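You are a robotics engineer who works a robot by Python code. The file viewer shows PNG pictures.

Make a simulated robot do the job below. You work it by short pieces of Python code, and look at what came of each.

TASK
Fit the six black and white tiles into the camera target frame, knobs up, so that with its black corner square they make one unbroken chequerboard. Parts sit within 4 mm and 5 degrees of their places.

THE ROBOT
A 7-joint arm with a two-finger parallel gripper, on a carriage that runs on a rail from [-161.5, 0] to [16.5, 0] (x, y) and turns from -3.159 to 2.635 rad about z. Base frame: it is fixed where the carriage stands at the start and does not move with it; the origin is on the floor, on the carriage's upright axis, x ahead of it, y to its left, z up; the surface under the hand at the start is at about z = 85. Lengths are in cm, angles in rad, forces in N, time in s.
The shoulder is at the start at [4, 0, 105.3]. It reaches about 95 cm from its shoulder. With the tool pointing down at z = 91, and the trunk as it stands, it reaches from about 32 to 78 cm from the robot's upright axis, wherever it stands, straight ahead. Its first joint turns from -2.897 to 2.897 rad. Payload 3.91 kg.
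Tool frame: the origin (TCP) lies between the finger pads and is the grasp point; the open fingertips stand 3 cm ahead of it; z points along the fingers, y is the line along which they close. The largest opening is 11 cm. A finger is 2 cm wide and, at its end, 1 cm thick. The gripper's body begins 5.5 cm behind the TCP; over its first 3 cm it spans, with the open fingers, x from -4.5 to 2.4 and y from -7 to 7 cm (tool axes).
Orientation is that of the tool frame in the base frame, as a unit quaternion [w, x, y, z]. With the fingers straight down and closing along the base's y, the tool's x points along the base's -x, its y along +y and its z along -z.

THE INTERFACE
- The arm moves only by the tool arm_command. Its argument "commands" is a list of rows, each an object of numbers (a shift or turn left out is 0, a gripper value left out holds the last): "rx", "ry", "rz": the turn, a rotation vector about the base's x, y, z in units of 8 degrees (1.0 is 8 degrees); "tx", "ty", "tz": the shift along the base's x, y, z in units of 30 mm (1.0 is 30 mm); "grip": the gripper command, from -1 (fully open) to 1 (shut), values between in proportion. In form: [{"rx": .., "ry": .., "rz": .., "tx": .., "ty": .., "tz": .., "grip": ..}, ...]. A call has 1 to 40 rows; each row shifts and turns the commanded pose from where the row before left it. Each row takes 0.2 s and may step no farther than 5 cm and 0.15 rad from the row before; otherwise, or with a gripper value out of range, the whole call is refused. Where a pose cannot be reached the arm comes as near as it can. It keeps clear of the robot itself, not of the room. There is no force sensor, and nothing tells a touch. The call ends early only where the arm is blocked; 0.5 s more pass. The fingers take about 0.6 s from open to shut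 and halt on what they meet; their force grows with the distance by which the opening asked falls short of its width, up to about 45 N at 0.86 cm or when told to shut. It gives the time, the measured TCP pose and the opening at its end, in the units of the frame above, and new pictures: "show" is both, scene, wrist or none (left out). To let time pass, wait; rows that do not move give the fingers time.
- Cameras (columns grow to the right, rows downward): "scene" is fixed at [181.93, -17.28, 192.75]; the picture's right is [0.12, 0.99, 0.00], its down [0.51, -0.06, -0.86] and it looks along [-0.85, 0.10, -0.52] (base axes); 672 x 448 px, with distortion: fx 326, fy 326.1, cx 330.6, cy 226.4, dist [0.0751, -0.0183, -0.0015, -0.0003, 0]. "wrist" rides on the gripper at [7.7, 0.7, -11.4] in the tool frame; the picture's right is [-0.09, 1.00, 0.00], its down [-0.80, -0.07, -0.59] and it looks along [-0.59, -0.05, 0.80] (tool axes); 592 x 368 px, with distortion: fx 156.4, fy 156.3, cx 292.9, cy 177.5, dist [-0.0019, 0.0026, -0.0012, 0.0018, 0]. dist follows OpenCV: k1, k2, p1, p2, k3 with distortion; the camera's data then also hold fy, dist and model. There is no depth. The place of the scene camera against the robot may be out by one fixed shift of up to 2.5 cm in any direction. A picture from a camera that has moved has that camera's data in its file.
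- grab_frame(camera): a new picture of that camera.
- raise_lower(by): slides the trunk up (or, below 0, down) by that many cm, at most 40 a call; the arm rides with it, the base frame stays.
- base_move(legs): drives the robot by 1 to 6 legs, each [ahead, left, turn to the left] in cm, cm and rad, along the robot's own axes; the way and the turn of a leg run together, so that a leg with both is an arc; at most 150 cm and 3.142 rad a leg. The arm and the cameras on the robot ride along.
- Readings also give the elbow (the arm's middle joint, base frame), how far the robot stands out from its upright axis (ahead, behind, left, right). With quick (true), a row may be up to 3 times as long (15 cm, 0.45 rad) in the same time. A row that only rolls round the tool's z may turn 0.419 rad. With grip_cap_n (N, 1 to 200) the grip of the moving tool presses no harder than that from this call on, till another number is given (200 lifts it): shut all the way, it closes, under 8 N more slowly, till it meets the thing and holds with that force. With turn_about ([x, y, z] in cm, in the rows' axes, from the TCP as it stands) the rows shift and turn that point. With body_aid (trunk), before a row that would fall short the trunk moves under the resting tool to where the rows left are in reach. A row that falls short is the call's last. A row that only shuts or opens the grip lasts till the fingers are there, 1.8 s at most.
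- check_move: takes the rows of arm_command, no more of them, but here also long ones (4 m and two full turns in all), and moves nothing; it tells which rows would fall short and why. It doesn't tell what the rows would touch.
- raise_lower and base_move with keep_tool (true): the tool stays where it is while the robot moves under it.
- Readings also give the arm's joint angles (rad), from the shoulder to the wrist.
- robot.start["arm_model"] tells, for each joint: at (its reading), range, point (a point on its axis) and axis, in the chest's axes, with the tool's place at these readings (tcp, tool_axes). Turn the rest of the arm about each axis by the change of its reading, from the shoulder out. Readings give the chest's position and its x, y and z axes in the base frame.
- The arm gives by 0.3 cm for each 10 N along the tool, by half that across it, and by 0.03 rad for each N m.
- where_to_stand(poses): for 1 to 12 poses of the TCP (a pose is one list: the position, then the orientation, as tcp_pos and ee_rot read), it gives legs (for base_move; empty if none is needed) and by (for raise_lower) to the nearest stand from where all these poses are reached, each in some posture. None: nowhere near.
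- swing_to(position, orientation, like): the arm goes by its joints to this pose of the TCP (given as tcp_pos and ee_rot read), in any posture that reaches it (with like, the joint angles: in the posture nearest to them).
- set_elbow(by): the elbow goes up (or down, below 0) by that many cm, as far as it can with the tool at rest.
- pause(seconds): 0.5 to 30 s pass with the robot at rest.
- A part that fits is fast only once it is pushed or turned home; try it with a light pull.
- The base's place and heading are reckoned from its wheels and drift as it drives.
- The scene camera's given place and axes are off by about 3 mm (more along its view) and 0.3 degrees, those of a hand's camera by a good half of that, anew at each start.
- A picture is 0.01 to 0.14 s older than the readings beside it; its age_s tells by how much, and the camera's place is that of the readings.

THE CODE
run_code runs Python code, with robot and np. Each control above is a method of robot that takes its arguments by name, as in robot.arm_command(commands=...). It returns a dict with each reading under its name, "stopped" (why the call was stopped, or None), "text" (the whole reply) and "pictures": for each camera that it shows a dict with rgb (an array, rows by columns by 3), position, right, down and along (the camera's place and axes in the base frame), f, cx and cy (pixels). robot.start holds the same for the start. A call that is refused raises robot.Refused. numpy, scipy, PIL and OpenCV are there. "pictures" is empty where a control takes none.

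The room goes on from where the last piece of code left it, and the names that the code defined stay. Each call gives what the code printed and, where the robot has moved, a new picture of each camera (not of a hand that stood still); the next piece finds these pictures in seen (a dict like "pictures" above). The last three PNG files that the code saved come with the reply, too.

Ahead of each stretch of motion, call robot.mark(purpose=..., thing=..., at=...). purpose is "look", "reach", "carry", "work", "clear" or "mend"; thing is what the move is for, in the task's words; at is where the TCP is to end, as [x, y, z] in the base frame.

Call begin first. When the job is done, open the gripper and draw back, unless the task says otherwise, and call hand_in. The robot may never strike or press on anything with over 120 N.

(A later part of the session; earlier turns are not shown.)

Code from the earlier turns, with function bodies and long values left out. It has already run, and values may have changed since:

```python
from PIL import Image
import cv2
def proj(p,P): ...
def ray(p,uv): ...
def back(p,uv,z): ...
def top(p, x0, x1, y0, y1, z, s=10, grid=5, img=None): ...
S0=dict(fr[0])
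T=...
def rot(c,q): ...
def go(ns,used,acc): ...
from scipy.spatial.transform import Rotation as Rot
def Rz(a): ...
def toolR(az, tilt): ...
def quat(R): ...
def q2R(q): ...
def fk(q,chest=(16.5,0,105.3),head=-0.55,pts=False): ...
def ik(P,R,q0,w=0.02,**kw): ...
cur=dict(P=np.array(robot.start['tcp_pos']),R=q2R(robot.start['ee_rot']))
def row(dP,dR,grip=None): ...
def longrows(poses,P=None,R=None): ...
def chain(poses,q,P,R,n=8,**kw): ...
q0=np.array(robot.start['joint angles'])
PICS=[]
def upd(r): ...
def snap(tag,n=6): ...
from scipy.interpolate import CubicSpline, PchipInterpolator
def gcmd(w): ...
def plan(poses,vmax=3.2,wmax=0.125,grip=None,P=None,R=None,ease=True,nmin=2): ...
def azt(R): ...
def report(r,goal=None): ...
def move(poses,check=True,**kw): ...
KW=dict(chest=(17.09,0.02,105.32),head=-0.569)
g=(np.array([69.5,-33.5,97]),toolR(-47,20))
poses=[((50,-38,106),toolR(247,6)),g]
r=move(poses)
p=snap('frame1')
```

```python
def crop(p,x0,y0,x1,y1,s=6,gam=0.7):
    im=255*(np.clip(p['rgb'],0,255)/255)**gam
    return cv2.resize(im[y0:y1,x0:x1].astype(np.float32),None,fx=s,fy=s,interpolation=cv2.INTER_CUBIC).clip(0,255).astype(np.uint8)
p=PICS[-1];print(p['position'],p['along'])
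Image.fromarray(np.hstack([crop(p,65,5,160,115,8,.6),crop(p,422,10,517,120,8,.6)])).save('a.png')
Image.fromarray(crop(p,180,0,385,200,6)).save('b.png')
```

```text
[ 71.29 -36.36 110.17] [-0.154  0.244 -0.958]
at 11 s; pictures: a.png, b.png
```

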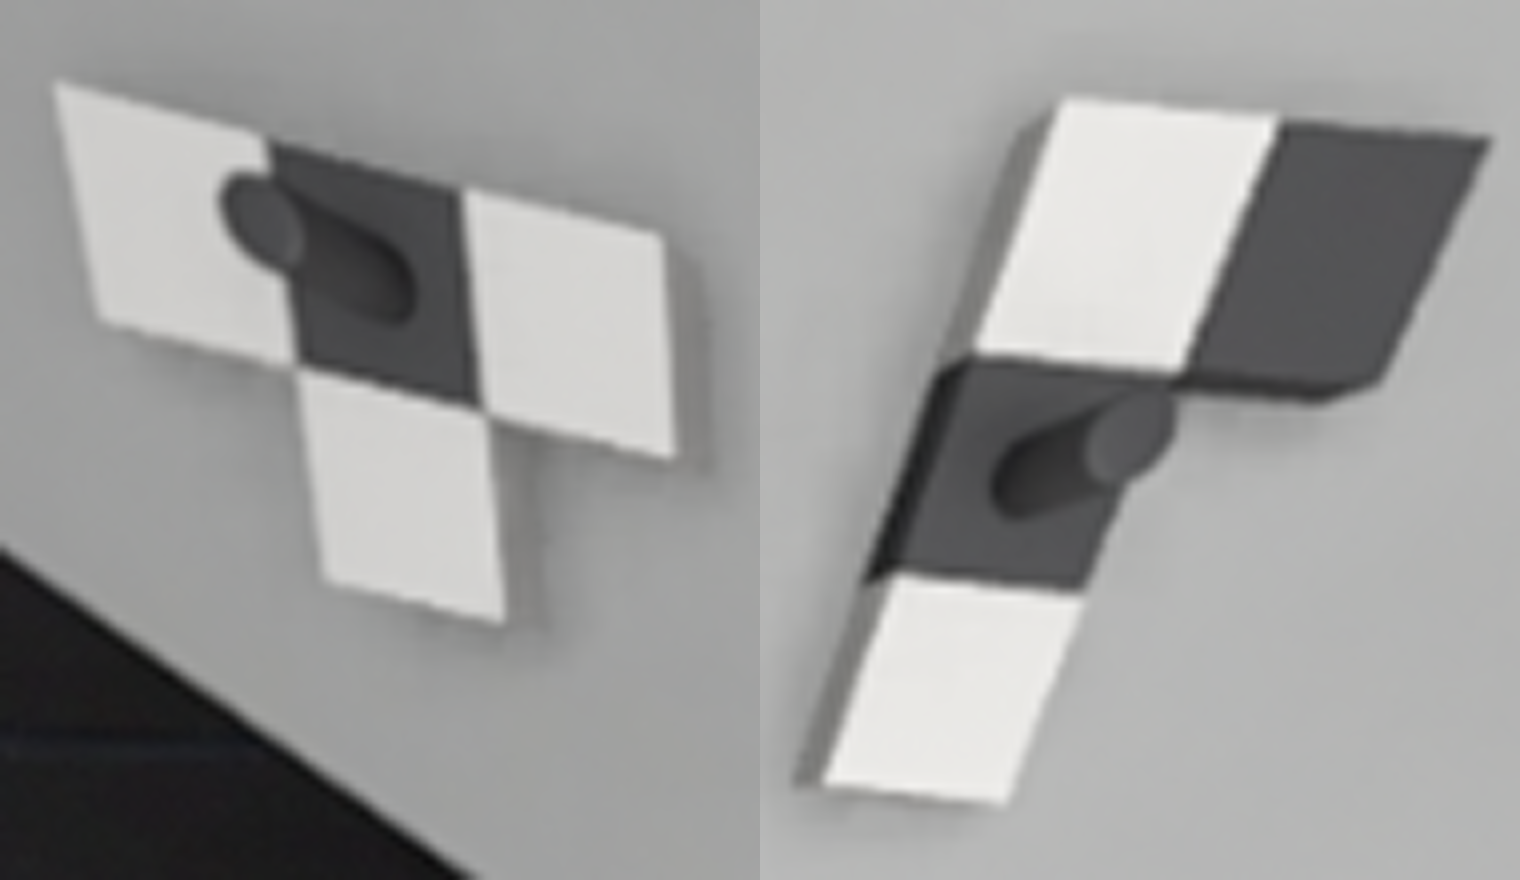

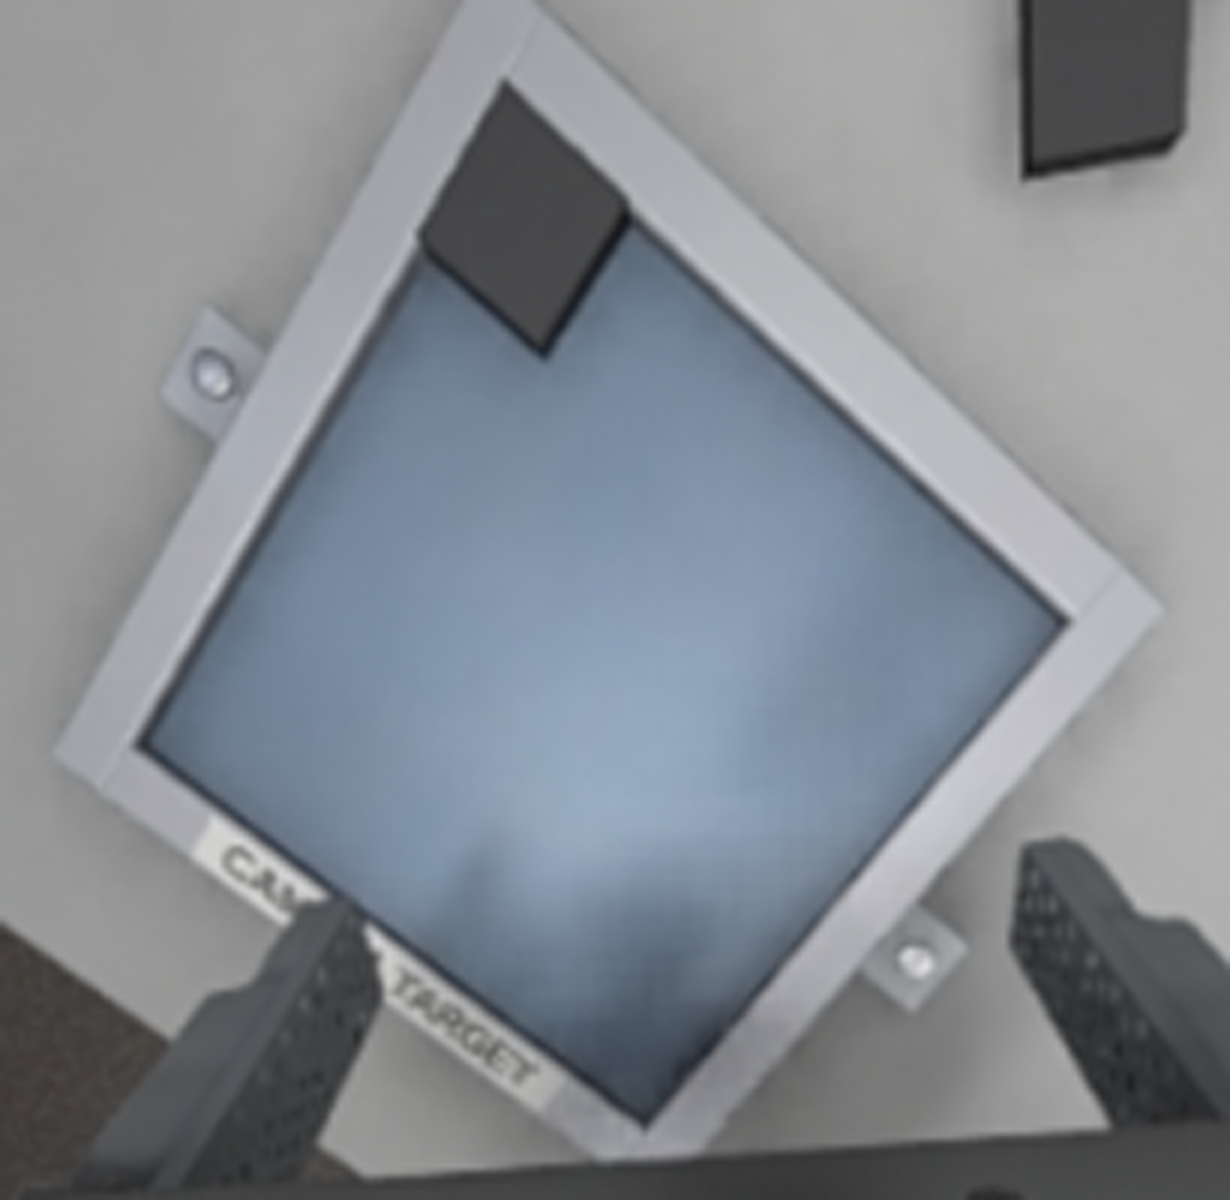

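```python
GEO=dict(pitch=3.2,inset=0.05,th=0.8,kr=0.6,kh=2.0)
def tile_faces(n,Rm,t,cam,g=GEO,pre=''):
    cs=T[n]['c'];h=g['pitch']/2;sides=[];tops=[];knob=[]
    W=lambda P:np.array(P,float)@Rm.T+t
    for (i,j) in cs:
        col='b' if ((i+j)%2==0)==(T[n]['k']==1) else 'w'
        e=[h-(0 if (i+a,j+b) in cs else g['inset']) for a,b in [(1,0),(0,1),(-1,0),(0,-1)]]
        cx,cy=i*g['pitch'],j*g['pitch'];x1,y1,x0,y0=cx+e[0],cy+e[1],cx-e[2],cy-e[3]
        tops.append((pre+'top'+col,W([(x0,y0,0),(x1,y0,0),(x1,y1,0),(x0,y1,0)])))
        for k,((a,b),(A,B)) in enumerate(zip([(1,0),(0,1),(-1,0),(0,-1)],[((x1,y0),(x1,y1)),((x0,y1),(x1,y1)),((x0,y0),(x0,y1)),((x0,y0),(x1,y0))])):
            if (i+a,j+b) in cs: continue
            Q=W([A+(0,),B+(0,),B+(-g['th'],),A+(-g['th'],)])
            if (cam-Q[0])@(Rm@[a,b,0])>0: sides.append((pre+'s%s%d'%(col,k),Q))
    sides.sort(key=lambda f:-np.linalg.norm(f[1].mean(0)-cam))
    an=np.linspace(0,2*np.pi,25);c=np.stack([np.cos(an),np.sin(an),0*an],1)*g['kr']
    for k in range(24):
        Q=W([c[k],c[k+1],c[k+1]+[0,0,g['kh']],c[k]+[0,0,g['kh']]])
        if (cam-Q[0])@(Rm@(c[k]+c[k+1]))>0: knob.append((pre+'ks%d'%(k//4),Q))
    knob.append((pre+'kt',W(c[:-1]+[0,0,g['kh']])))
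    return sides,tops,knob
def cover(p,faces,bb,ss=8,sig=0.6):
    x0,y0,x1,y1=bb;lab=np.zeros(((y1-y0)*ss,(x1-x0)*ss),np.uint8);ids={'bg':0}
    for nme,Q in faces:
        k=ids.setdefault(nme,len(ids))
        uv=(proj(p,Q)-[x0,y0]+.5)*ss-.5
        cv2.fillPoly(lab,[np.round(uv*16).astype(np.int32)],k,lineType=cv2.LINE_8,shift=4)
    out={}
    for nme,k in ids.items():
        m=cv2.resize(cv2.compare(lab,k,cv2.CMP_EQ),(x1-x0,y1-y0),interpolation=cv2.INTER_AREA).astype(np.float32)/255
        out[nme]=cv2.GaussianBlur(m,(0,0),sig)
    return out
def gray(p): return p['rgb'].mean(2)
def bbox(p,faces,m=5):
    uv=proj(p,np.vstack([f[1] for f in faces]));H,W_=p['rgb'].shape[:2]
    return (int(max(0,uv[:,0].min()-m)),int(max(0,uv[:,1].min()-m)),int(min(W_,uv[:,0].max()+m+1)),int(min(H,uv[:,1].max()+m+1)))
def photo(p,faces,bb,mask,sig=0.6,wt=None,ret=False,grad=('bg','top')):
    C=cover(p,faces,bb,sig=sig);x0,y0,x1,y1=bb;I=gray(p)[y0:y1,x0:x1]
    X,Y=np.meshgrid(np.linspace(-1,1,x1-x0),np.linspace(-1,1,y1-y0));cols=[]
    for k,c in C.items():
        cols.append(c)
        if any(s in k for s in grad): cols+=[c*X,c*Y]
    ao=cv2.GaussianBlur(1-C['bg'],(0,0),4);cols.append(C['bg']*ao)
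    A=np.stack([c[mask] for c in cols],1).astype(np.float64);b=I[mask].astype(np.float64)
    w=np.ones(len(b)) if wt is None else wt
    Aw=A*w[:,None];co=np.linalg.solve(Aw.T@Aw+1e-3*np.eye(A.shape[1]),Aw.T@(b*w))
    res=A@co-b
    if ret:
        M=sum(c*k for c,k in zip(cols,co));return res,M,I
    return res
def edge_mask(p,faces,bb,w=3):
    C=cover(p,faces,bb,sig=.5);m=np.zeros(C['bg'].shape,bool)
    for c in C.values(): m|=(c>.15)&(c<.85)
    return cv2.dilate(m.astype(np.uint8),np.ones((2*w+1,2*w+1),np.uint8))>0
def gnfit(views,facefn,x0,steps,iters=10,sig=0.6,occl=None,sigs=(2.0,1.2),verbose=False):
    """views: pictures; facefn(x,p)->faces"""
    x=np.array(x0,float);steps=np.array(steps,float)
    for it in range(iters):
        extra=sigs[it//2] if it//2<len(sigs) else 0
        Js=[];rs=[]
        for p0 in views:
            p=dict(p0)
            if extra: p['rgb']=cv2.GaussianBlur(p0['rgb'],(0,0),extra)
            sg=np.hypot(sig,extra)
            F=facefn(x,p);bb=bbox(p,F,7);m=edge_mask(p,F,bb,5 if extra else 3)
            if occl is not None: m&=~occl(p0)[bb[1]:bb[3],bb[0]:bb[2]]
            r0=photo(p,F,bb,m,sg);wt=1/np.sqrt(1+(r0/(12 if extra else 8))**2)
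            r0=photo(p,F,bb,m,sg,wt);J=[]
            for k in range(len(x)):
                d=np.zeros(len(x));d[k]=steps[k]
                J.append((photo(p,facefn(x+d,p),bb,m,sg,wt)-photo(p,facefn(x-d,p),bb,m,sg,wt))/2)
            Js.append(np.stack(J,1)*wt[:,None]);rs.append(r0*wt)
        J=np.vstack(Js);r=np.concatenate(rs)
        dx=-np.linalg.solve(J.T@J+1e-4*np.trace(J.T@J)/len(x)*np.eye(len(x))*(10 if extra else .1),J.T@r)
        x=x+np.clip(dx,-12,12)*steps
        if verbose: print(it,x,r.std())
        if not extra and np.abs(dx).max()<0.05: break
    return x,r.std()
def overlay(p,faces,s=6,m=10,gam=.7,bb=None):
    bb=bb or bbox(p,faces,m);o=crop(p,*bb,s,gam).copy()
    for nme,Q in faces:
        if 'ks' in nme: continue
        uv=(proj(p,Q)-bb[:2]+.5)*s-.5
        cv2.polylines(o,[np.round(uv*16).astype(np.int32)],True,(255,0,0) if ('top' in nme or 'kt' in nme) else (0,200,0),1,cv2.LINE_AA,4)
    return o
def hcat(ims):
    H=max(i.shape[0] for i in ims);return np.hstack([np.pad(i,((0,H-i.shape[0]),(0,4),(0,0))) for i in ims])
def tf(n,x,p,g=GEO):
    s,t,k=tile_faces(n,Rz(x[3]),np.array(x[:3]),p['position'],g);return s+t+k
p=PICS[-1];ims=[]
import time
for n,x0 in [('F',[97.9,-29.9,85.8,26]),('C',[60,-55,85.8,-58])]:
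    t0=time.time()
    fn=lambda x,p:tf(n,[x[0],x[1],85.8,x[2]],p,dict(zip(['pitch','inset','th','kr','kh'],x[3:])))
    x,e=gnfit([p],fn,[x0[0],x0[1],x0[3],3.2,.05,.8,.6,2.0],[.04,.04,.5,.02,.03,.06,.04,.06],iters=14)
    print(n,x,e,time.time()-t0);ims.append(overlay(p,fn(x,p),8))
Image.fromarray(hcat(ims)).save('a.png')
```

```text
F [ 97.89  -29.965  26.325   3.151   0.006   0.754   0.519   2.223] 3.676480353846382 8.365557193756104
C [ 60.061 -54.928 -58.246   3.174   0.01    0.735   0.642   1.545] 4.053233306624824 9.033260107040405
at 11 s; pictures: a.png
```

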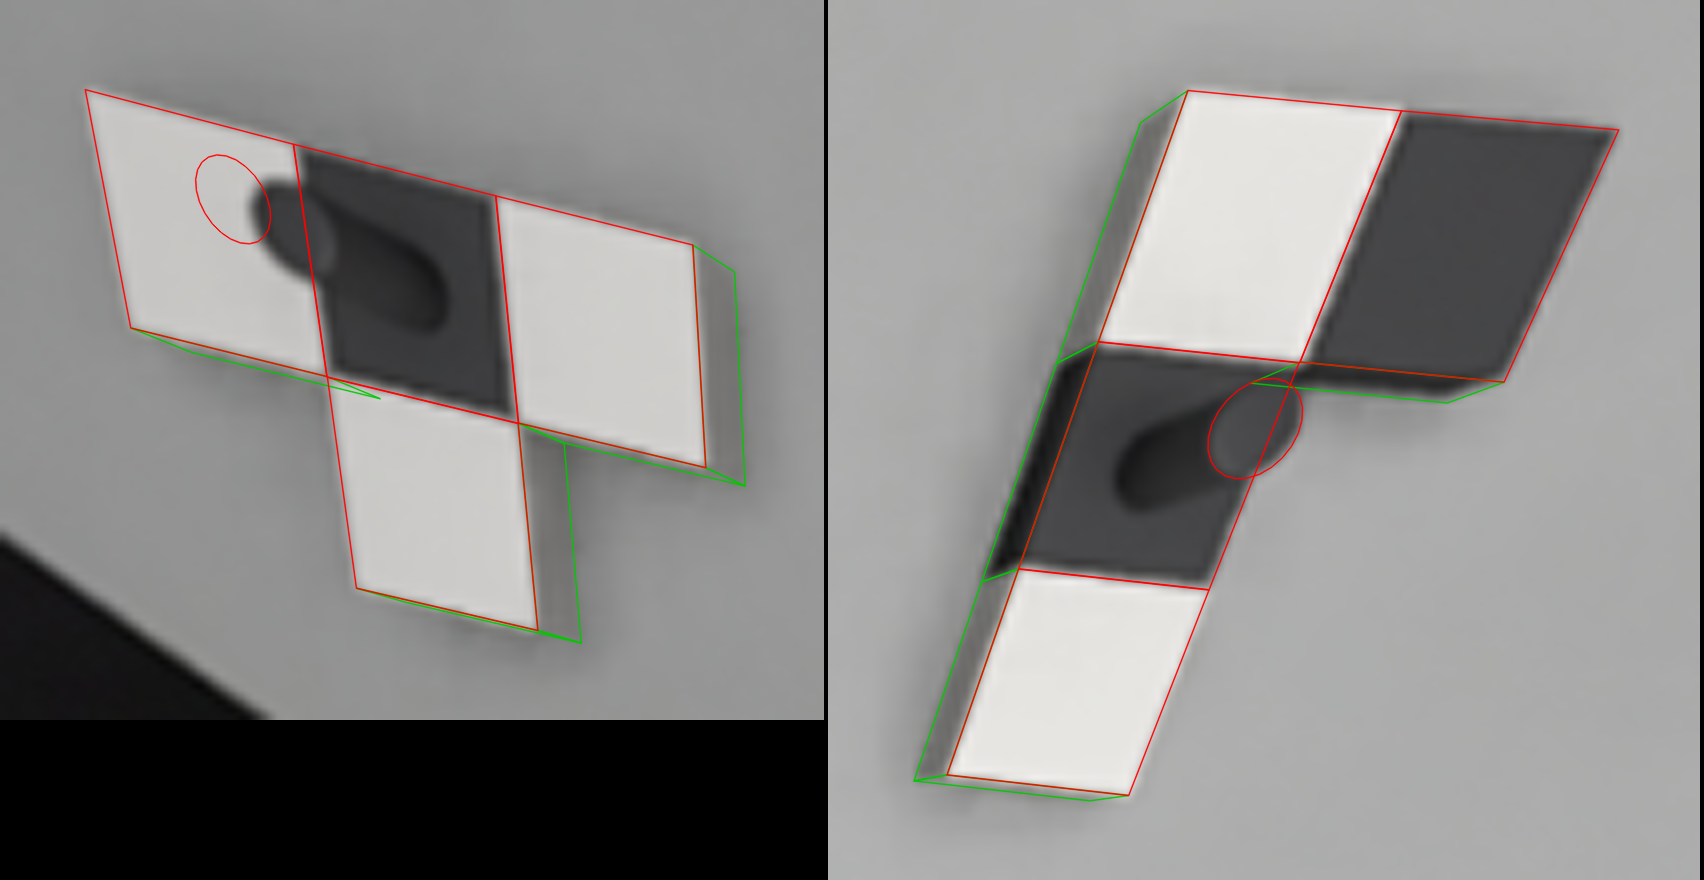

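```python
GAM=1.0
def gray(p): return 255*(np.clip(p['rgb'].mean(2),0,255)/255)**GAM
p=PICS[-1]
for GAM in (1.0,1.6,2.2):
  for sig in (0.4,0.6):
    for n,x0 in [('F',[97.9,-29.95,85.8,26.3]),('C',[60.05,-54.93,85.8,-58.2])]:
        fn=lambda x,p:tf(n,[x[0],x[1],85.8,x[2]],p,dict(zip(['pitch','inset','th','kr','kh'],x[3:])))
        x,e=gnfit([p],fn,[x0[0],x0[1],x0[3],3.18,.03,.75,.63,1.55],[.04,.04,.5,.02,.03,.06,.04,.06],iters=5,sigs=(),sig=sig)
        print(GAM,sig,n,x,round(e,2))
```

```text
1.0 0.4 F [ 97.897 -29.97   26.34    3.16    0.021   0.79    0.631   1.517] 3.72
1.0 0.4 C [ 60.063 -54.928 -58.288   3.178   0.025   0.744   0.633   1.537] 4.15
1.0 0.6 F [ 97.891 -29.968  26.338   3.149   0.004   0.75    0.614   1.533] 3.42
1.0 0.6 C [ 60.062 -54.928 -58.239   3.178   0.016   0.735   0.642   1.546] 4.01
1.6 0.4 F [ 97.895 -29.971  26.344   3.172   0.036   0.79    0.638   1.526] 3.48
1.6 0.4 C [ 60.059 -54.931 -58.197   3.191   0.04    0.795   0.617   1.56 ] 3.93
1.6 0.6 F [ 97.892 -29.969  26.33    3.169   0.03    0.75    0.63    1.534] 3.13
1.6 0.6 C [ 60.055 -54.931 -58.179   3.193   0.031   0.807   0.621   1.57 ] 3.71
2.2 0.4 F [ 97.895 -29.975  26.345   3.181   0.048   0.791   0.651   1.522] 3.14
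2.2 0.4 C [ 60.059 -54.929 -58.165   3.197   0.046   0.835   0.584   1.615] 3.69
2.2 0.6 F [ 97.892 -29.973  26.348   3.177   0.045   0.759   0.649   1.526] 2.99
2.2 0.6 C [ 60.057 -54.932 -58.112   3.2     0.045   0.847   0.581   1.633] 3.59
at 11 s; pictures: none, as the robot has not moved
```

```python
GAM=2.2;GEO=dict(pitch=3.2,inset=0.05,th=0.8,kr=0.6,kh=1.6)
def grasp_tcp(K,R,clear=0.3,beyond=0.3):
    # K: knob base centre on the tile top. Lowest fingertip corner 'clear' above the tile, 'beyond' past the knob axis
    z=R[:,2];x=R[:,0];s=np.hypot(z[0],z[1])
    if s<0.02: return np.array(K)+[0,0,clear+3]
    h=np.array([z[0],z[1],0])/s;xl=x if x[2]<0 else -x
    return np.array(K)+beyond*h+[0,0,clear]-3*z-xl
R=toolR(-40,61);K=np.array([95.6,-56.5,85.8]);G=grasp_tcp(K,R)
pre=G+np.array([-1.6,1.3,4.5]);print(G,pre)
K2=np.array([71.9,-36.2,86.2]);R2=toolR(-141,61);G2=grasp_tcp(K2,R2)
poses=[(pre,R),(G,R),(G+[-1,1,4],R),((80,-44,93),toolR(-85,61)),(G2+[0,0,3],R2),(G2,R2)]
print(robot.check_move(commands=longrows(poses))['text'])
chain(poses,np.array(cur['r']['joint angles']),cur['P'],cur['R'],**KW)
robot.mark(purpose='reach',thing='V-shaped tile',at=list(G))
r=move([(pre,R)],grip=4.0)
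p=snap('Epre')
Image.fromarray(top(p,70,110,-68,-25,85.8,20)).save('a.png')
```

```text
[ 94.191 -55.318  88.429] [ 92.591 -54.018  92.929]
every row is in reach
   [ 92.591 -54.018  92.929] [ 0.159  1.232  0.328  0.807 -1.497  0.218 -1.882] 0.0 elbow [ 48.907 -25.872 114.572]
   [ 94.191 -55.318  88.429] [ 0.162  1.437  0.498  0.535 -1.363  0.269 -2.21 ] 0.0 elbow [ 50.046 -26.213 107.106]
   [ 93.191 -54.318  92.429] [ 0.168  1.276  0.386  0.742 -1.447  0.243 -1.99 ] 0.0 elbow [ 49.103 -26.192 113.01 ]
   [ 80. -44.  93.] [-0.026  0.976  0.25   1.336 -1.613  1.028 -1.008] 0.0 elbow [ 49.659 -18.642 123.574]
   [ 73.329 -35.043  91.829] [-0.141  1.214  0.282  0.869 -1.065  1.853 -0.78 ] 0.0 elbow [ 54.45  -16.468 115.195]
   [ 73.329 -35.043  88.829] [-0.144  1.265  0.28   0.851 -1.067  1.83  -0.756] 0.0 elbow [ 54.902 -16.569 113.301]
t 13.9 P [92.56, -54.09, 92.97] grip 4.0 q [0.162, 1.232, 0.333, 0.81, -1.515, 0.222, -1.871] chest z 105.34 stopped None
 err [-0.031 -0.072  0.041] [-0.219  0.093  0.093]
at 14 s; pictures: scene, wrist, a.png
```

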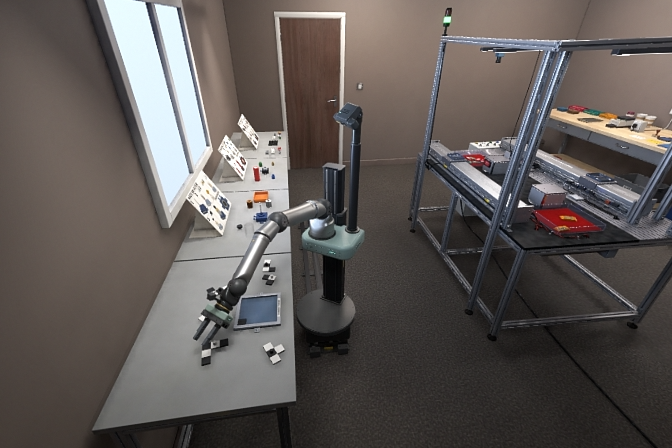

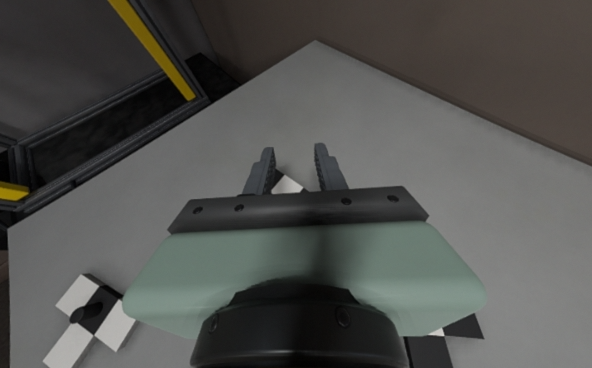

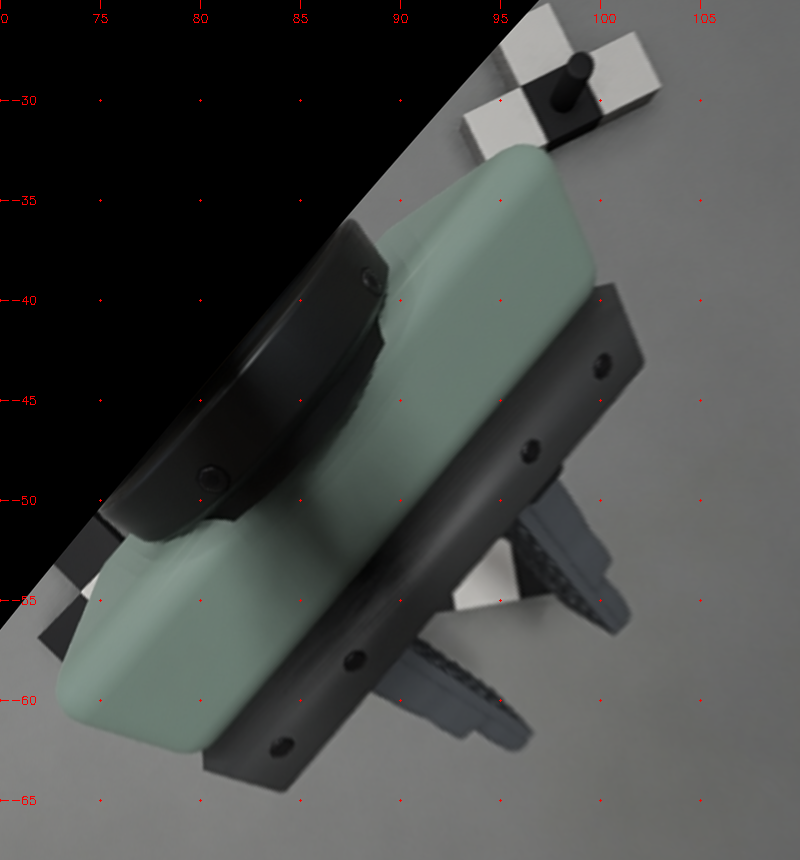

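```python
def scene(n=8):
    fr=[robot.grab_frame(camera='scene')['pictures']['scene'] for i in range(n)]
    S=dict(fr[0]);S['rgb']=np.mean([f['rgb'].astype(np.float32) for f in fr],0);return S
S1=scene()
Image.fromarray(hcat([crop(S0,170,250,300,390,6,.8),crop(S1,170,250,300,390,6,.8)])).save('a.png')
Image.fromarray(np.vstack([top(S0,30,110,-68,-20,85.5,12),top(S1,30,110,-68,-20,85.5,12)])).save('b.png')
```

```text
at 14 s; pictures: a.png, b.png
```

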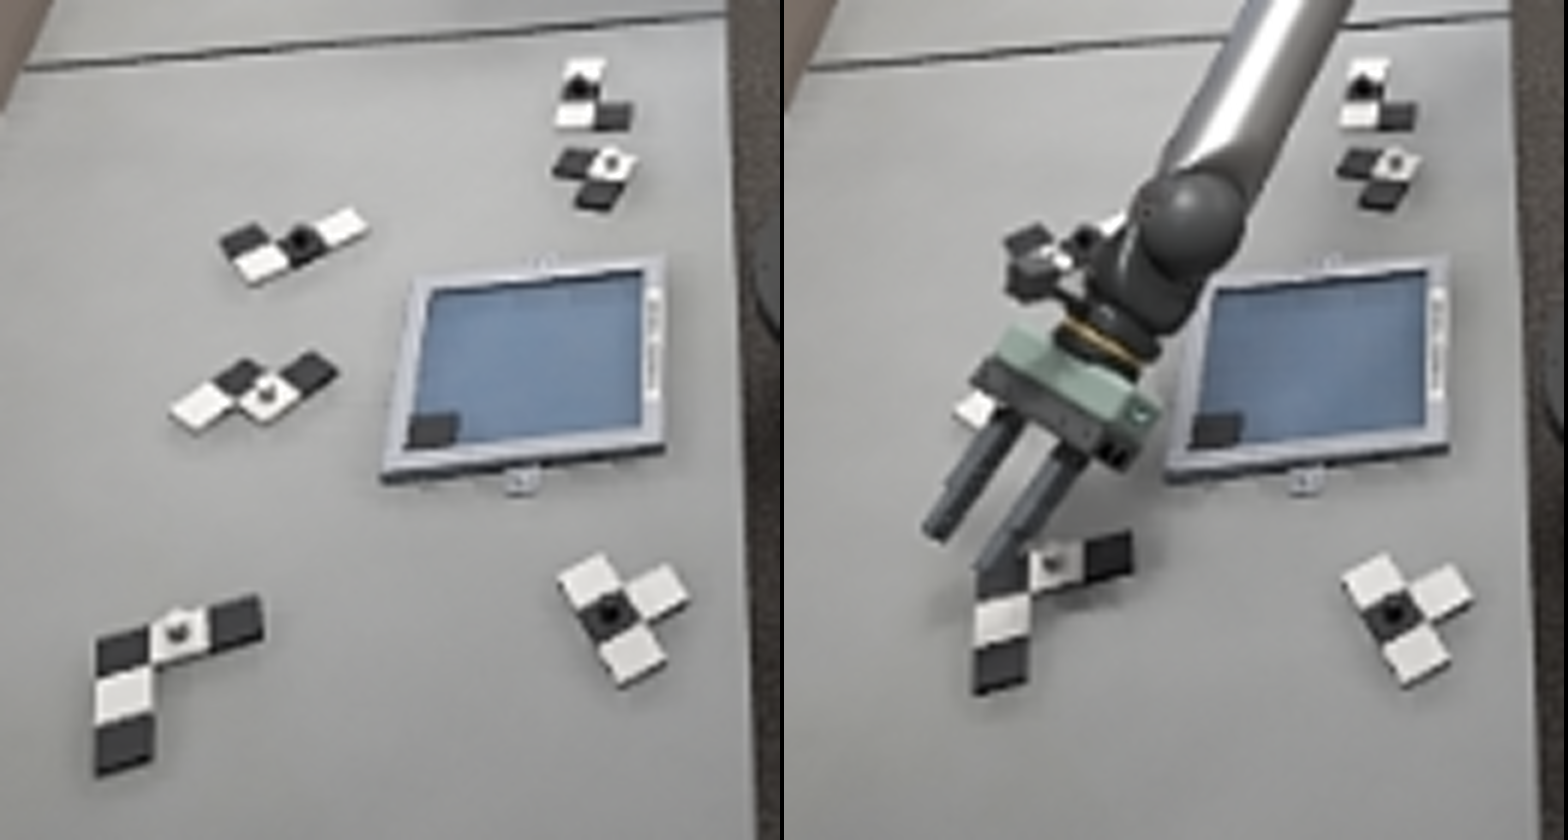

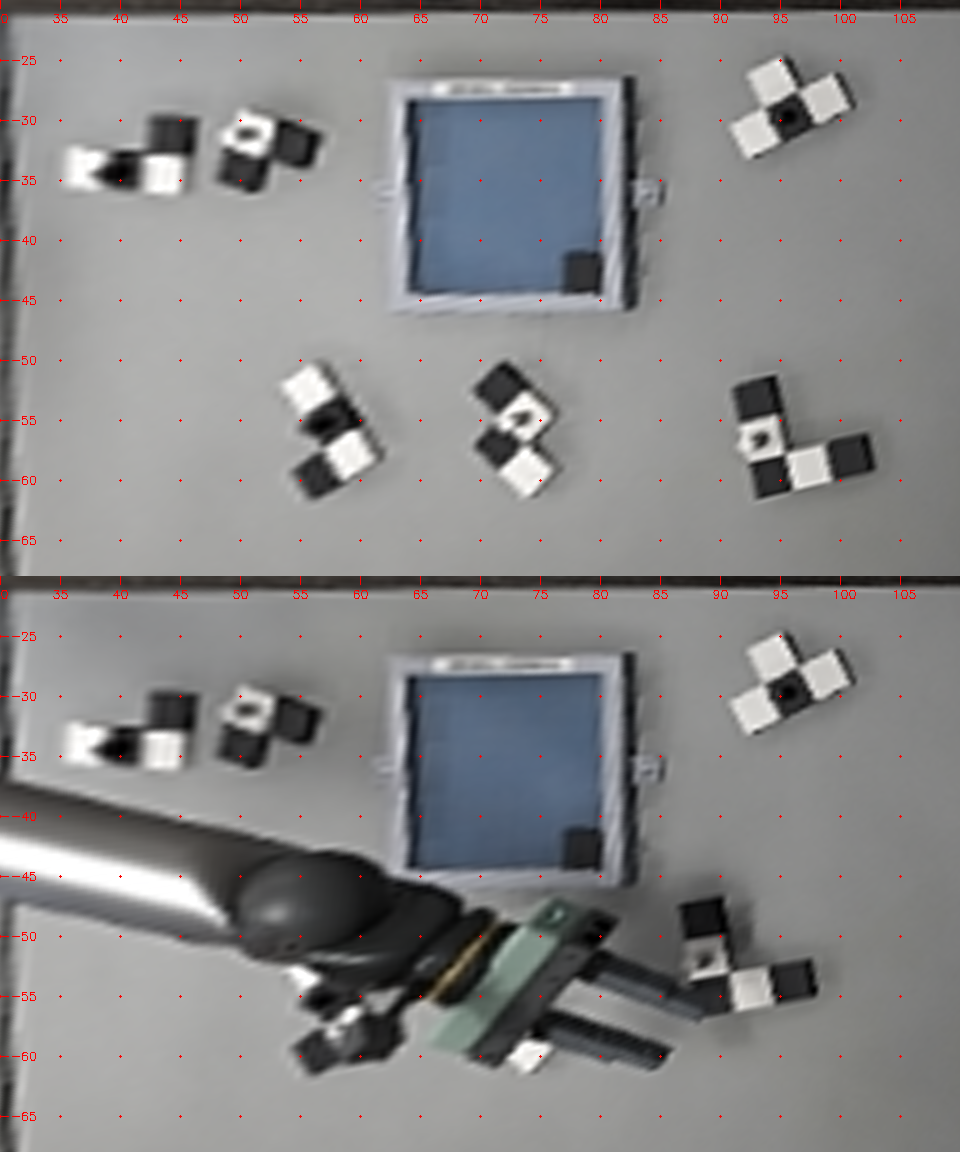

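```python
R=toolR(-40,43);K=np.array([90.9,-51.8,85.8]);G=grasp_tcp(K,R)
pre=G-3.0*R[:,2]+[0,0,1.0];print(G,pre)
K2=np.array([71.9,-36.2,86.2]);R2=toolR(-140,43);G2=grasp_tcp(K2,R2)
poses=[(pre,R),(G,R),(G+[0,0,3],R),((80,-44,93),toolR(-90,43)),(G2+[0,0,3],R2),(G2,R2)]
print(robot.check_move(commands=longrows(poses))['text'])
robot.mark(purpose='reach',thing='V-shaped tile',at=list(G))
r=move([(pre,R)])
p=snap('Epre2')
Image.fromarray(top(p,80,105,-62,-42,85.8,40,grid=1)).save('a.png')
Image.fromarray(crop(p,220,90,370,210,8)).save('b.png')
```

```text
[ 90.123 -51.148  88.976] [ 88.555 -49.833  92.17 ]
every row is in reach
t 15.1 P [88.37, -49.85, 92.3] grip 4.0 q [0.293, 1.162, 0.641, 0.951, -1.161, 0.546, -2.382] chest z 105.34 stopped None
 err [-0.185 -0.017  0.13 ] [-0.196 -0.055 -0.422]
at 15 s; pictures: scene, wrist, a.png, b.png
```

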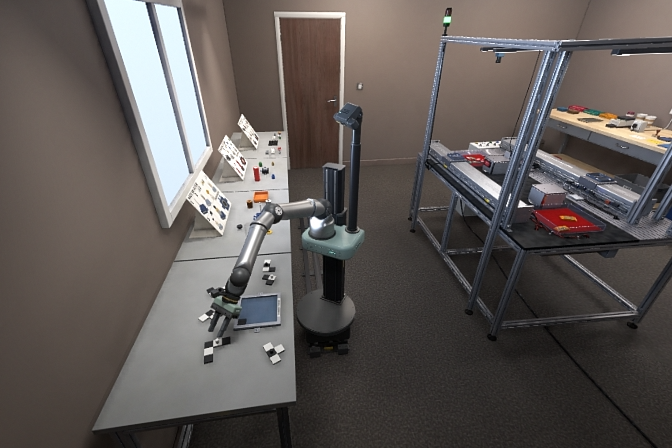

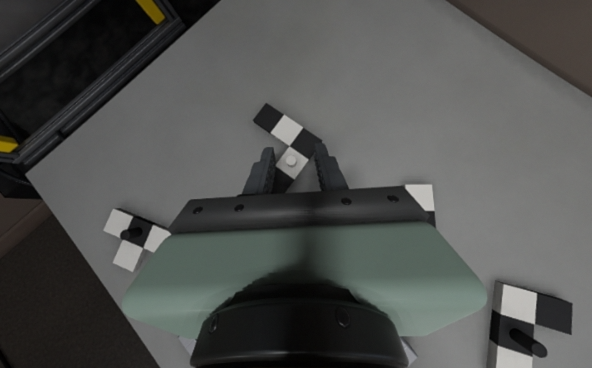

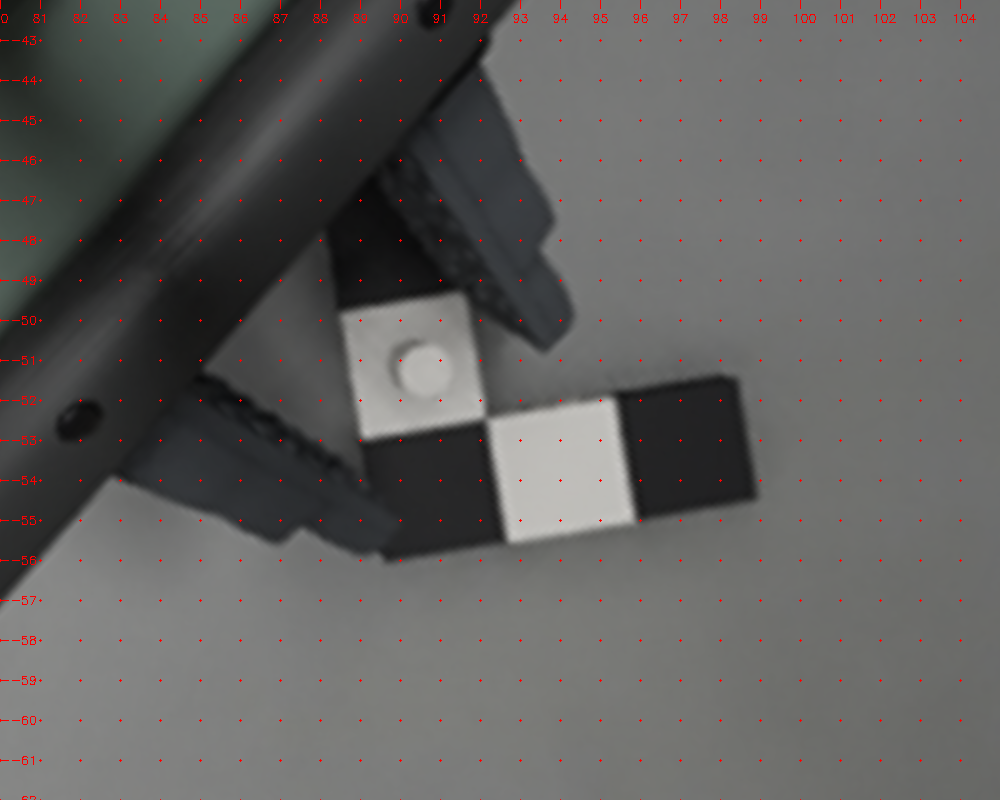

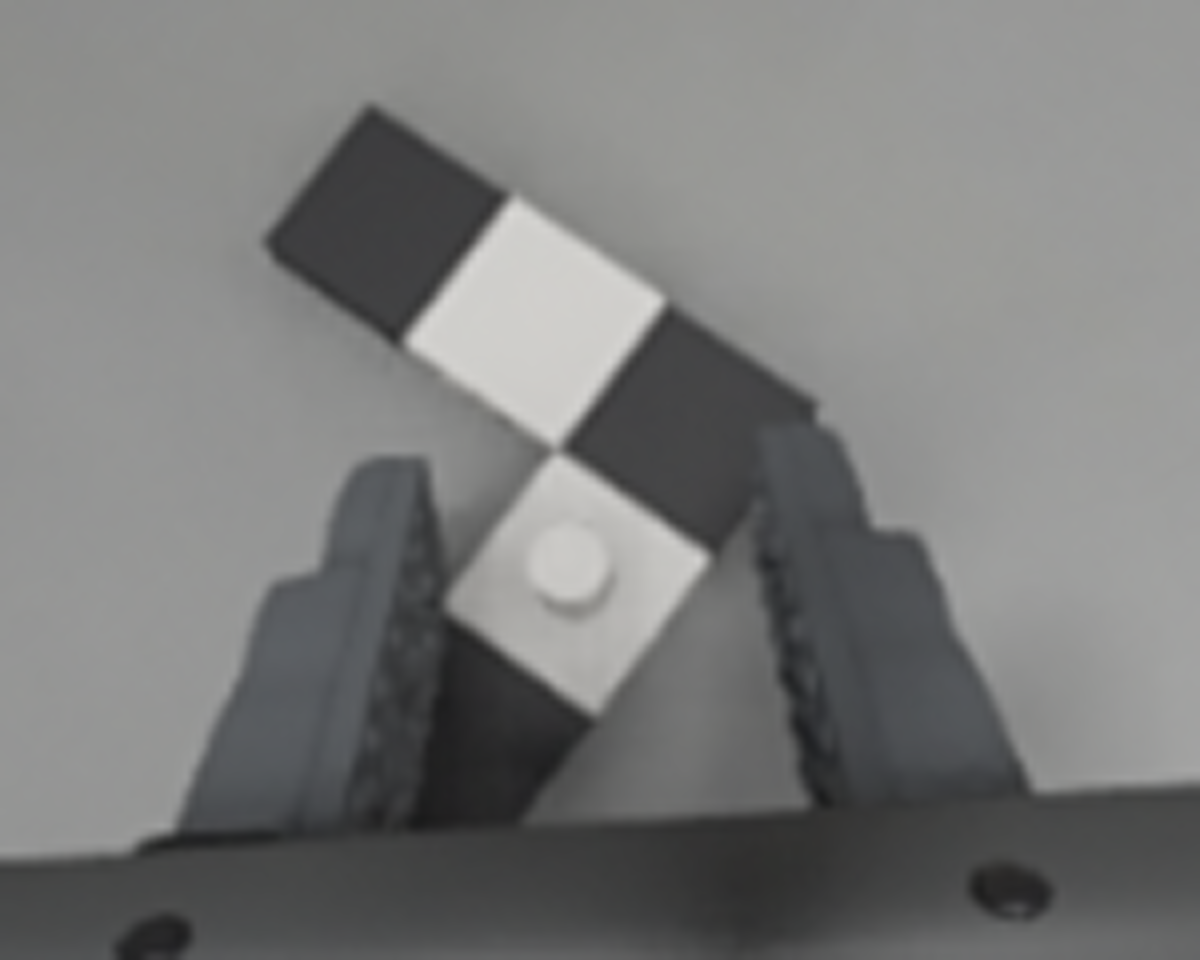

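```python
for p in PICS:
    Rc=p['R'].T@np.stack([p['right'],p['down'],p['along']],1);print(p['tag'],p['R'].T@(p['position']-p['P']),Rot.from_matrix(Rc).as_rotvec(degrees=True))
p=PICS[-1]
CAMR=Rot.from_matrix(np.array([q['R'].T@np.stack([q['right'],q['down'],q['along']],1) for q in PICS])).mean().as_matrix()
CAMP=np.mean([q['R'].T@(q['position']-q['P']) for q in PICS],0)
TC=dict(p);TC.update(position=CAMP,right=CAMR[:,0],down=CAMR[:,1],along=CAMR[:,2])
for q,w in zip(PICS,[11.02,11.02,4,4]): q['w']=w
def finger_polys(w):
    out=[]
    for s in (1,-1):
        a=np.array([[x,s*y,z] for x in(-1,1) for y in(w/2,w/2+1.0) for z in(3,-6)])
        b=np.array([[x,s*y,z] for x in(-1.1,1.1) for y in(w/2,w/2+1.7) for z in(0.3,-6)])
        out+=[a,b]
    return out
def occl(p,d=2):
    m=np.zeros((368,592),np.uint8)
    cv2.fillPoly(m,[np.array([(188,199),(404,185),(429,218),(445,232),(489,292),(484,308),(442,330),(408,342),(408,368),(188,368),(188,340),(165,334),(128,318),(120,300),(166,234),(166,228)],np.int32)],1)
    for Q in finger_polys(p['w']):
        cv2.fillConvexPoly(m,cv2.convexHull(np.round(proj(TC,Q)).astype(np.int32)),1)
    return cv2.dilate(m,np.ones((2*d+1,2*d+1),np.uint8))>0
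ims=[]
for q,bb in [(PICS[1],(185,125,405,215)),(PICS[3],(185,125,405,215))]:
    o=crop(q,*bb,7,.6).copy()
    for s in (1,-1):
        Q=np.array([[1,s*q['w']/2,-5],[1,s*q['w']/2,3],[-1,s*q['w']/2,3],[-1,s*q['w']/2,-5]])
        uv=(proj(TC,Q)-bb[:2]+.5)*7-.5;cv2.polylines(o,[np.round(uv*16).astype(np.int32)],False,(255,0,0),1,cv2.LINE_AA,4)
        Q=np.array([[1,s*q['w']/2,3],[1,s*(q['w']/2+1),3],[1,s*(q['w']/2+1),0]])
        uv=(proj(TC,Q)-bb[:2]+.5)*7-.5;cv2.polylines(o,[np.round(uv*16).astype(np.int32)],False,(0,255,0),1,cv2.LINE_AA,4)
    ims.append(o)
Image.fromarray(np.vstack(ims)).save('a.png')
def fit_tile(n,p,x0,**kw):
    return gnfit([p],lambda x,p:tf(n,x,p,GEO),x0,[.03,.03,.08,.4],occl=occl,**kw)
ims=[]
for n,p,x0 in [('E',PICS[3],[90.35,-51.15,85.8,9]),('F',PICS[3],[97.9,-29.97,85.8,26.3]),('F',PICS[2],[97.9,-29.97,85.8,26.3]),('F',PICS[1],[97.9,-29.97,85.8,26.3]),('C',PICS[3],[60.06,-54.93,85.8,-58.1]),('C',PICS[1],[60.06,-54.93,85.8,-58.1])]:
    x,e=fit_tile(n,p,x0);print(n,p['tag'],x,e);ims.append(overlay(p,tf(n,x,p),4))
Image.fromarray(np.vstack([np.pad(h,((0,0),(0,1500-h.shape[1]),(0,0))) for h in [hcat(ims[:3]),hcat(ims[3:])]])).save('b.png')
```

```text
base [  7.849   0.615 -11.323] [-27.501 -30.213  91.494]
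frame1 [  7.802   0.702 -11.436] [-27.778 -30.102  91.564]
Epre [  7.632   0.721 -11.53 ] [-27.616 -29.941  91.632]
Epre2 [  7.814   0.84  -11.37 ] [-27.644 -30.231  91.601]
E Epre2 [ 90.338 -51.141  85.788   9.663] 3.829150868909565
F Epre2 [ 98.043 -30.109  85.871  26.194] 2.8163242771282886
F Epre [ 98.085 -30.117  85.863  26.312] 2.9861746170891665
F frame1 [ 97.955 -29.958  85.744  26.351] 3.0839715866764204
C Epre2 [ 60.026 -54.939  85.798 -58.329] 3.3384691144468945
C frame1 [ 60.078 -54.897  85.841 -58.097] 3.5952773925380397
at 15 s; pictures: a.png, b.png
```

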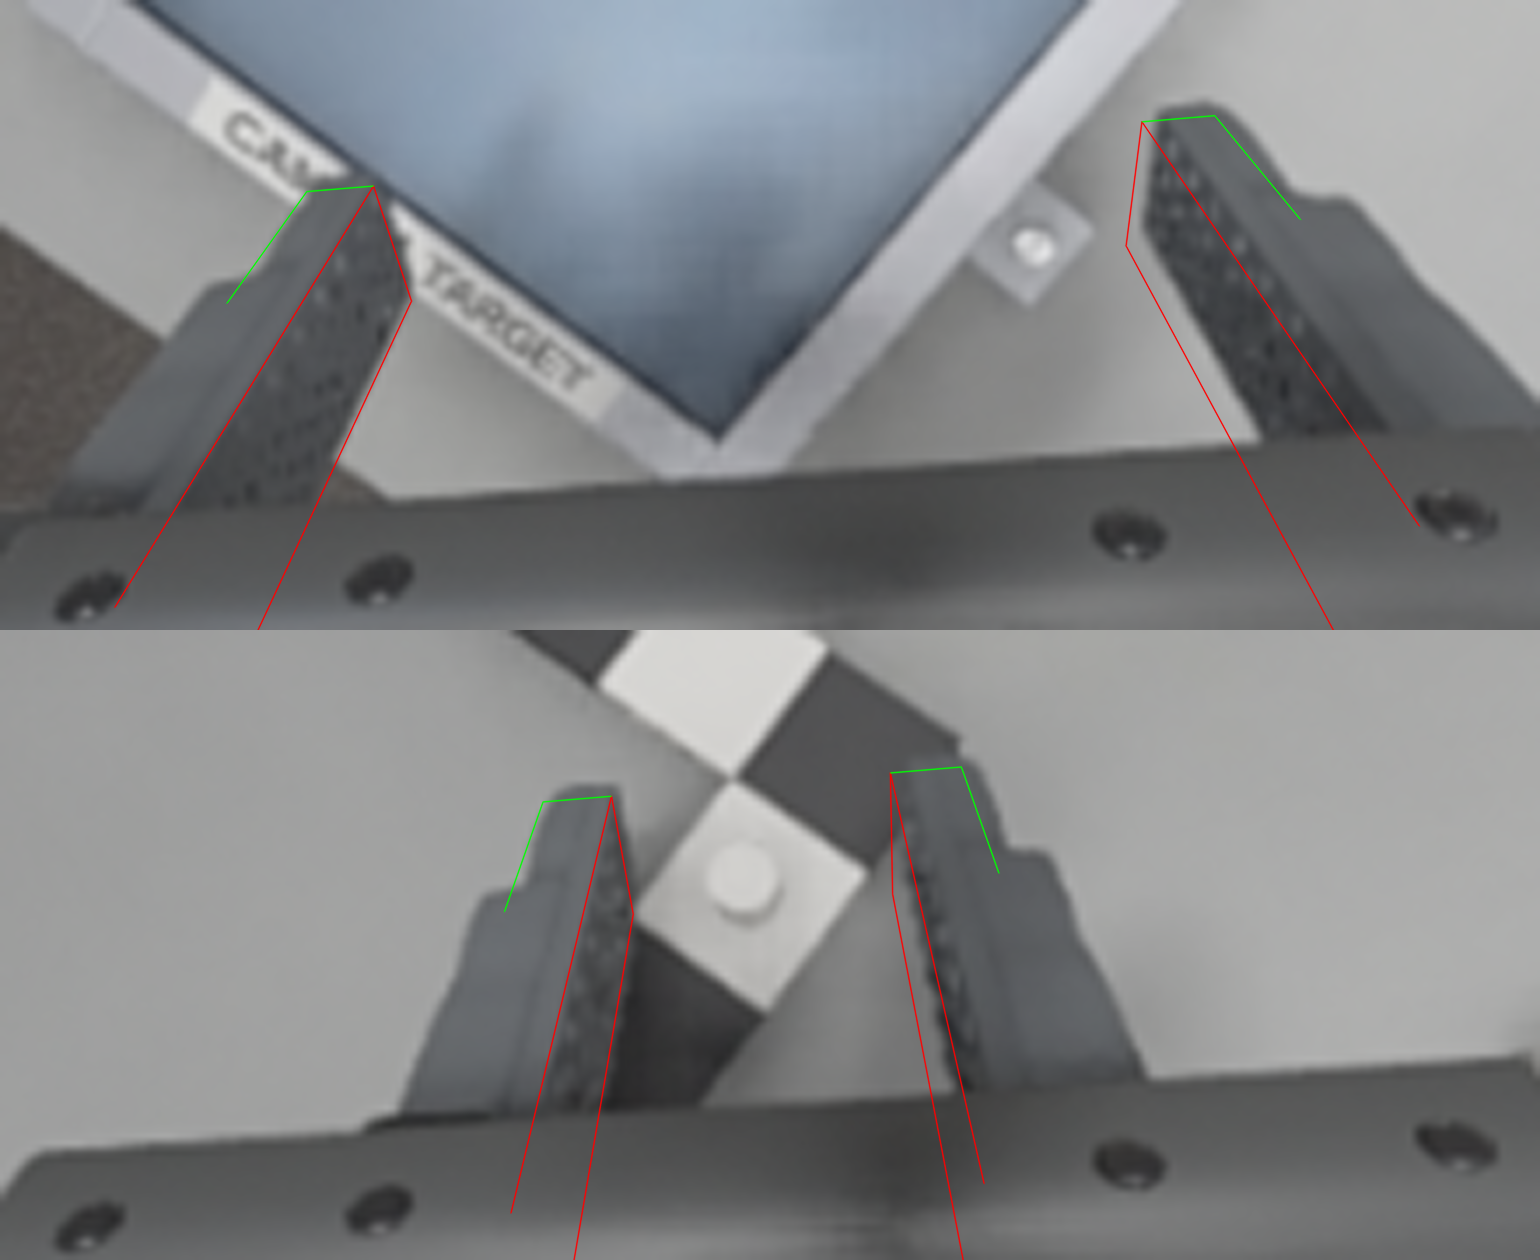

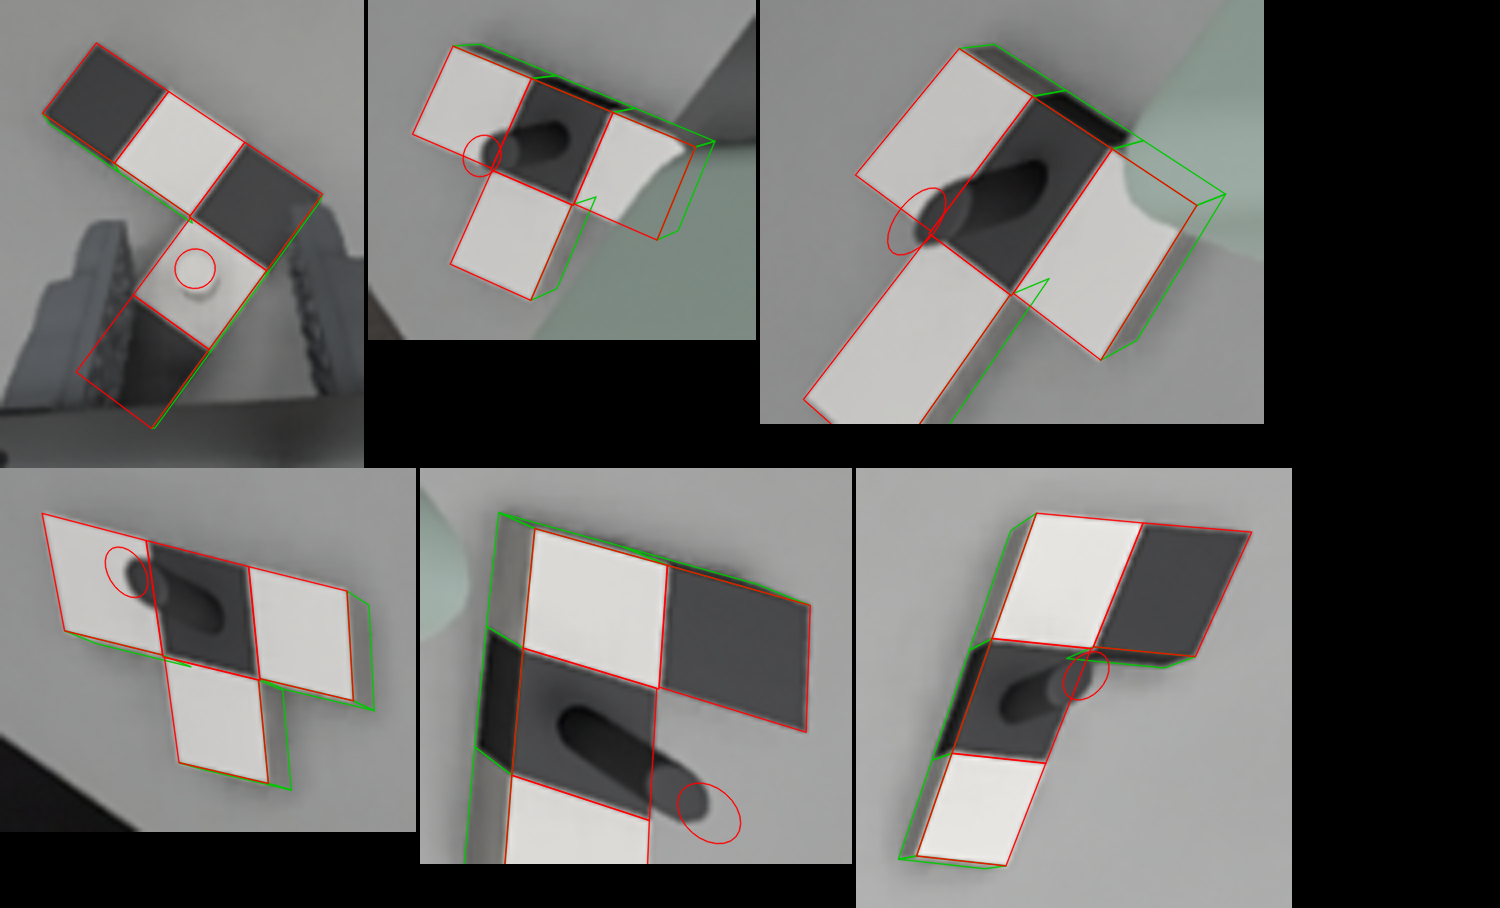

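```python
def tf(n,x,p,g=None):
    s,t,k=tile_faces(n,Rz(x[3]),np.array(x[:3]),p['position'],g or GEO);return s+t+k
def camR(p): 
    return Rot.from_matrix(np.stack([p['right'],p['down'],p['along']],1)).as_matrix()
w0=robot.start['pictures']['wrist'];R0=q2R(robot.start['ee_rot'])
print(R0.T@(w0['position']-robot.start['tcp_pos']),Rot.from_matrix(R0.T@camR(w0)).as_rotvec(degrees=True))
CAMR=R0.T@camR(w0);CAMP=np.array([7.72,0.7,-11.4])
def tcp_from_cam(p):
    R=camR(p)@CAMR.T;return p['position']-R@CAMP,R
goals=[None,(np.array([69.5,-33.5,97]),toolR(-47,20)),(np.array([92.591,-54.018,92.929]),toolR(-40,61)),(np.array([88.555,-49.833,92.17]),toolR(-40,43))]
qs=[[1.138,0.038,0.421,1.817,-0.017,1.29,-1.258],[0.52,0.623,0.749,1.78,-0.857,0.7,-2.208],[0.162,1.232,0.333,0.81,-1.515,0.222,-1.871],[0.293,1.162,0.641,0.951,-1.161,0.546,-2.382]]
for i in range(4):
    a=tcp_from_cam(PICS[i]);print('cam-read',a[0]-PICS[i]['P'],Rot.from_matrix(a[1]@PICS[i]['R'].T).as_rotvec(degrees=True),'fk-cam',fk(qs[i],**KW)[0]-a[0])
    if i:
        b=tcp_from_cam(PICS[i-1]);d=goals[i][0]-PICS[i-1]['P'];dR=goals[i][1]@PICS[i-1]['R'].T
        print('   step err by cam',a[0]-b[0]-d,Rot.from_matrix(a[1]@(dR@b[1]).T).as_rotvec(degrees=True),' by read',PICS[i]['P']-goals[i][0])
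r=robot.grab_frame(camera='wrist');print(r['text'],r.keys())
```

```text
[  7.62   0.52 -11.36] [-27.666 -30.145  91.516]
cam-read [-0.145 -0.112 -0.084] [-0.143  0.068 -0.015] fk-cam [0.262 0.14  0.063]
cam-read [ 0.022 -0.054  0.064] [-0.031  0.098 -0.057] fk-cam [-0.025  0.06   0.018]
   step err by cam [ 0.168  0.218 -0.093] [0.113 0.088 0.066]  by read [ 0.    0.16 -0.24]
cam-read [-0.117  0.047  0.004] [-0.117 -0.114 -0.133] fk-cam [ 0.074 -0.023 -0.089]
   step err by cam [-0.17   0.029 -0.019] [-0.34  -0.075  0.064]  by read [-0.031 -0.072  0.041]
cam-read [-0.014 -0.143  0.042] [ 0.097 -0.04  -0.054] fk-cam [ 0.207  0.158 -0.091]
   step err by cam [-0.082 -0.207  0.169] [ 0.049 -0.008 -0.354]  by read [-0.185 -0.017  0.13 ]
taken dict_keys(['stopped', 'text', 'taken', 'pictures'])
at 15 s; pictures: none, as the robot has not moved
```

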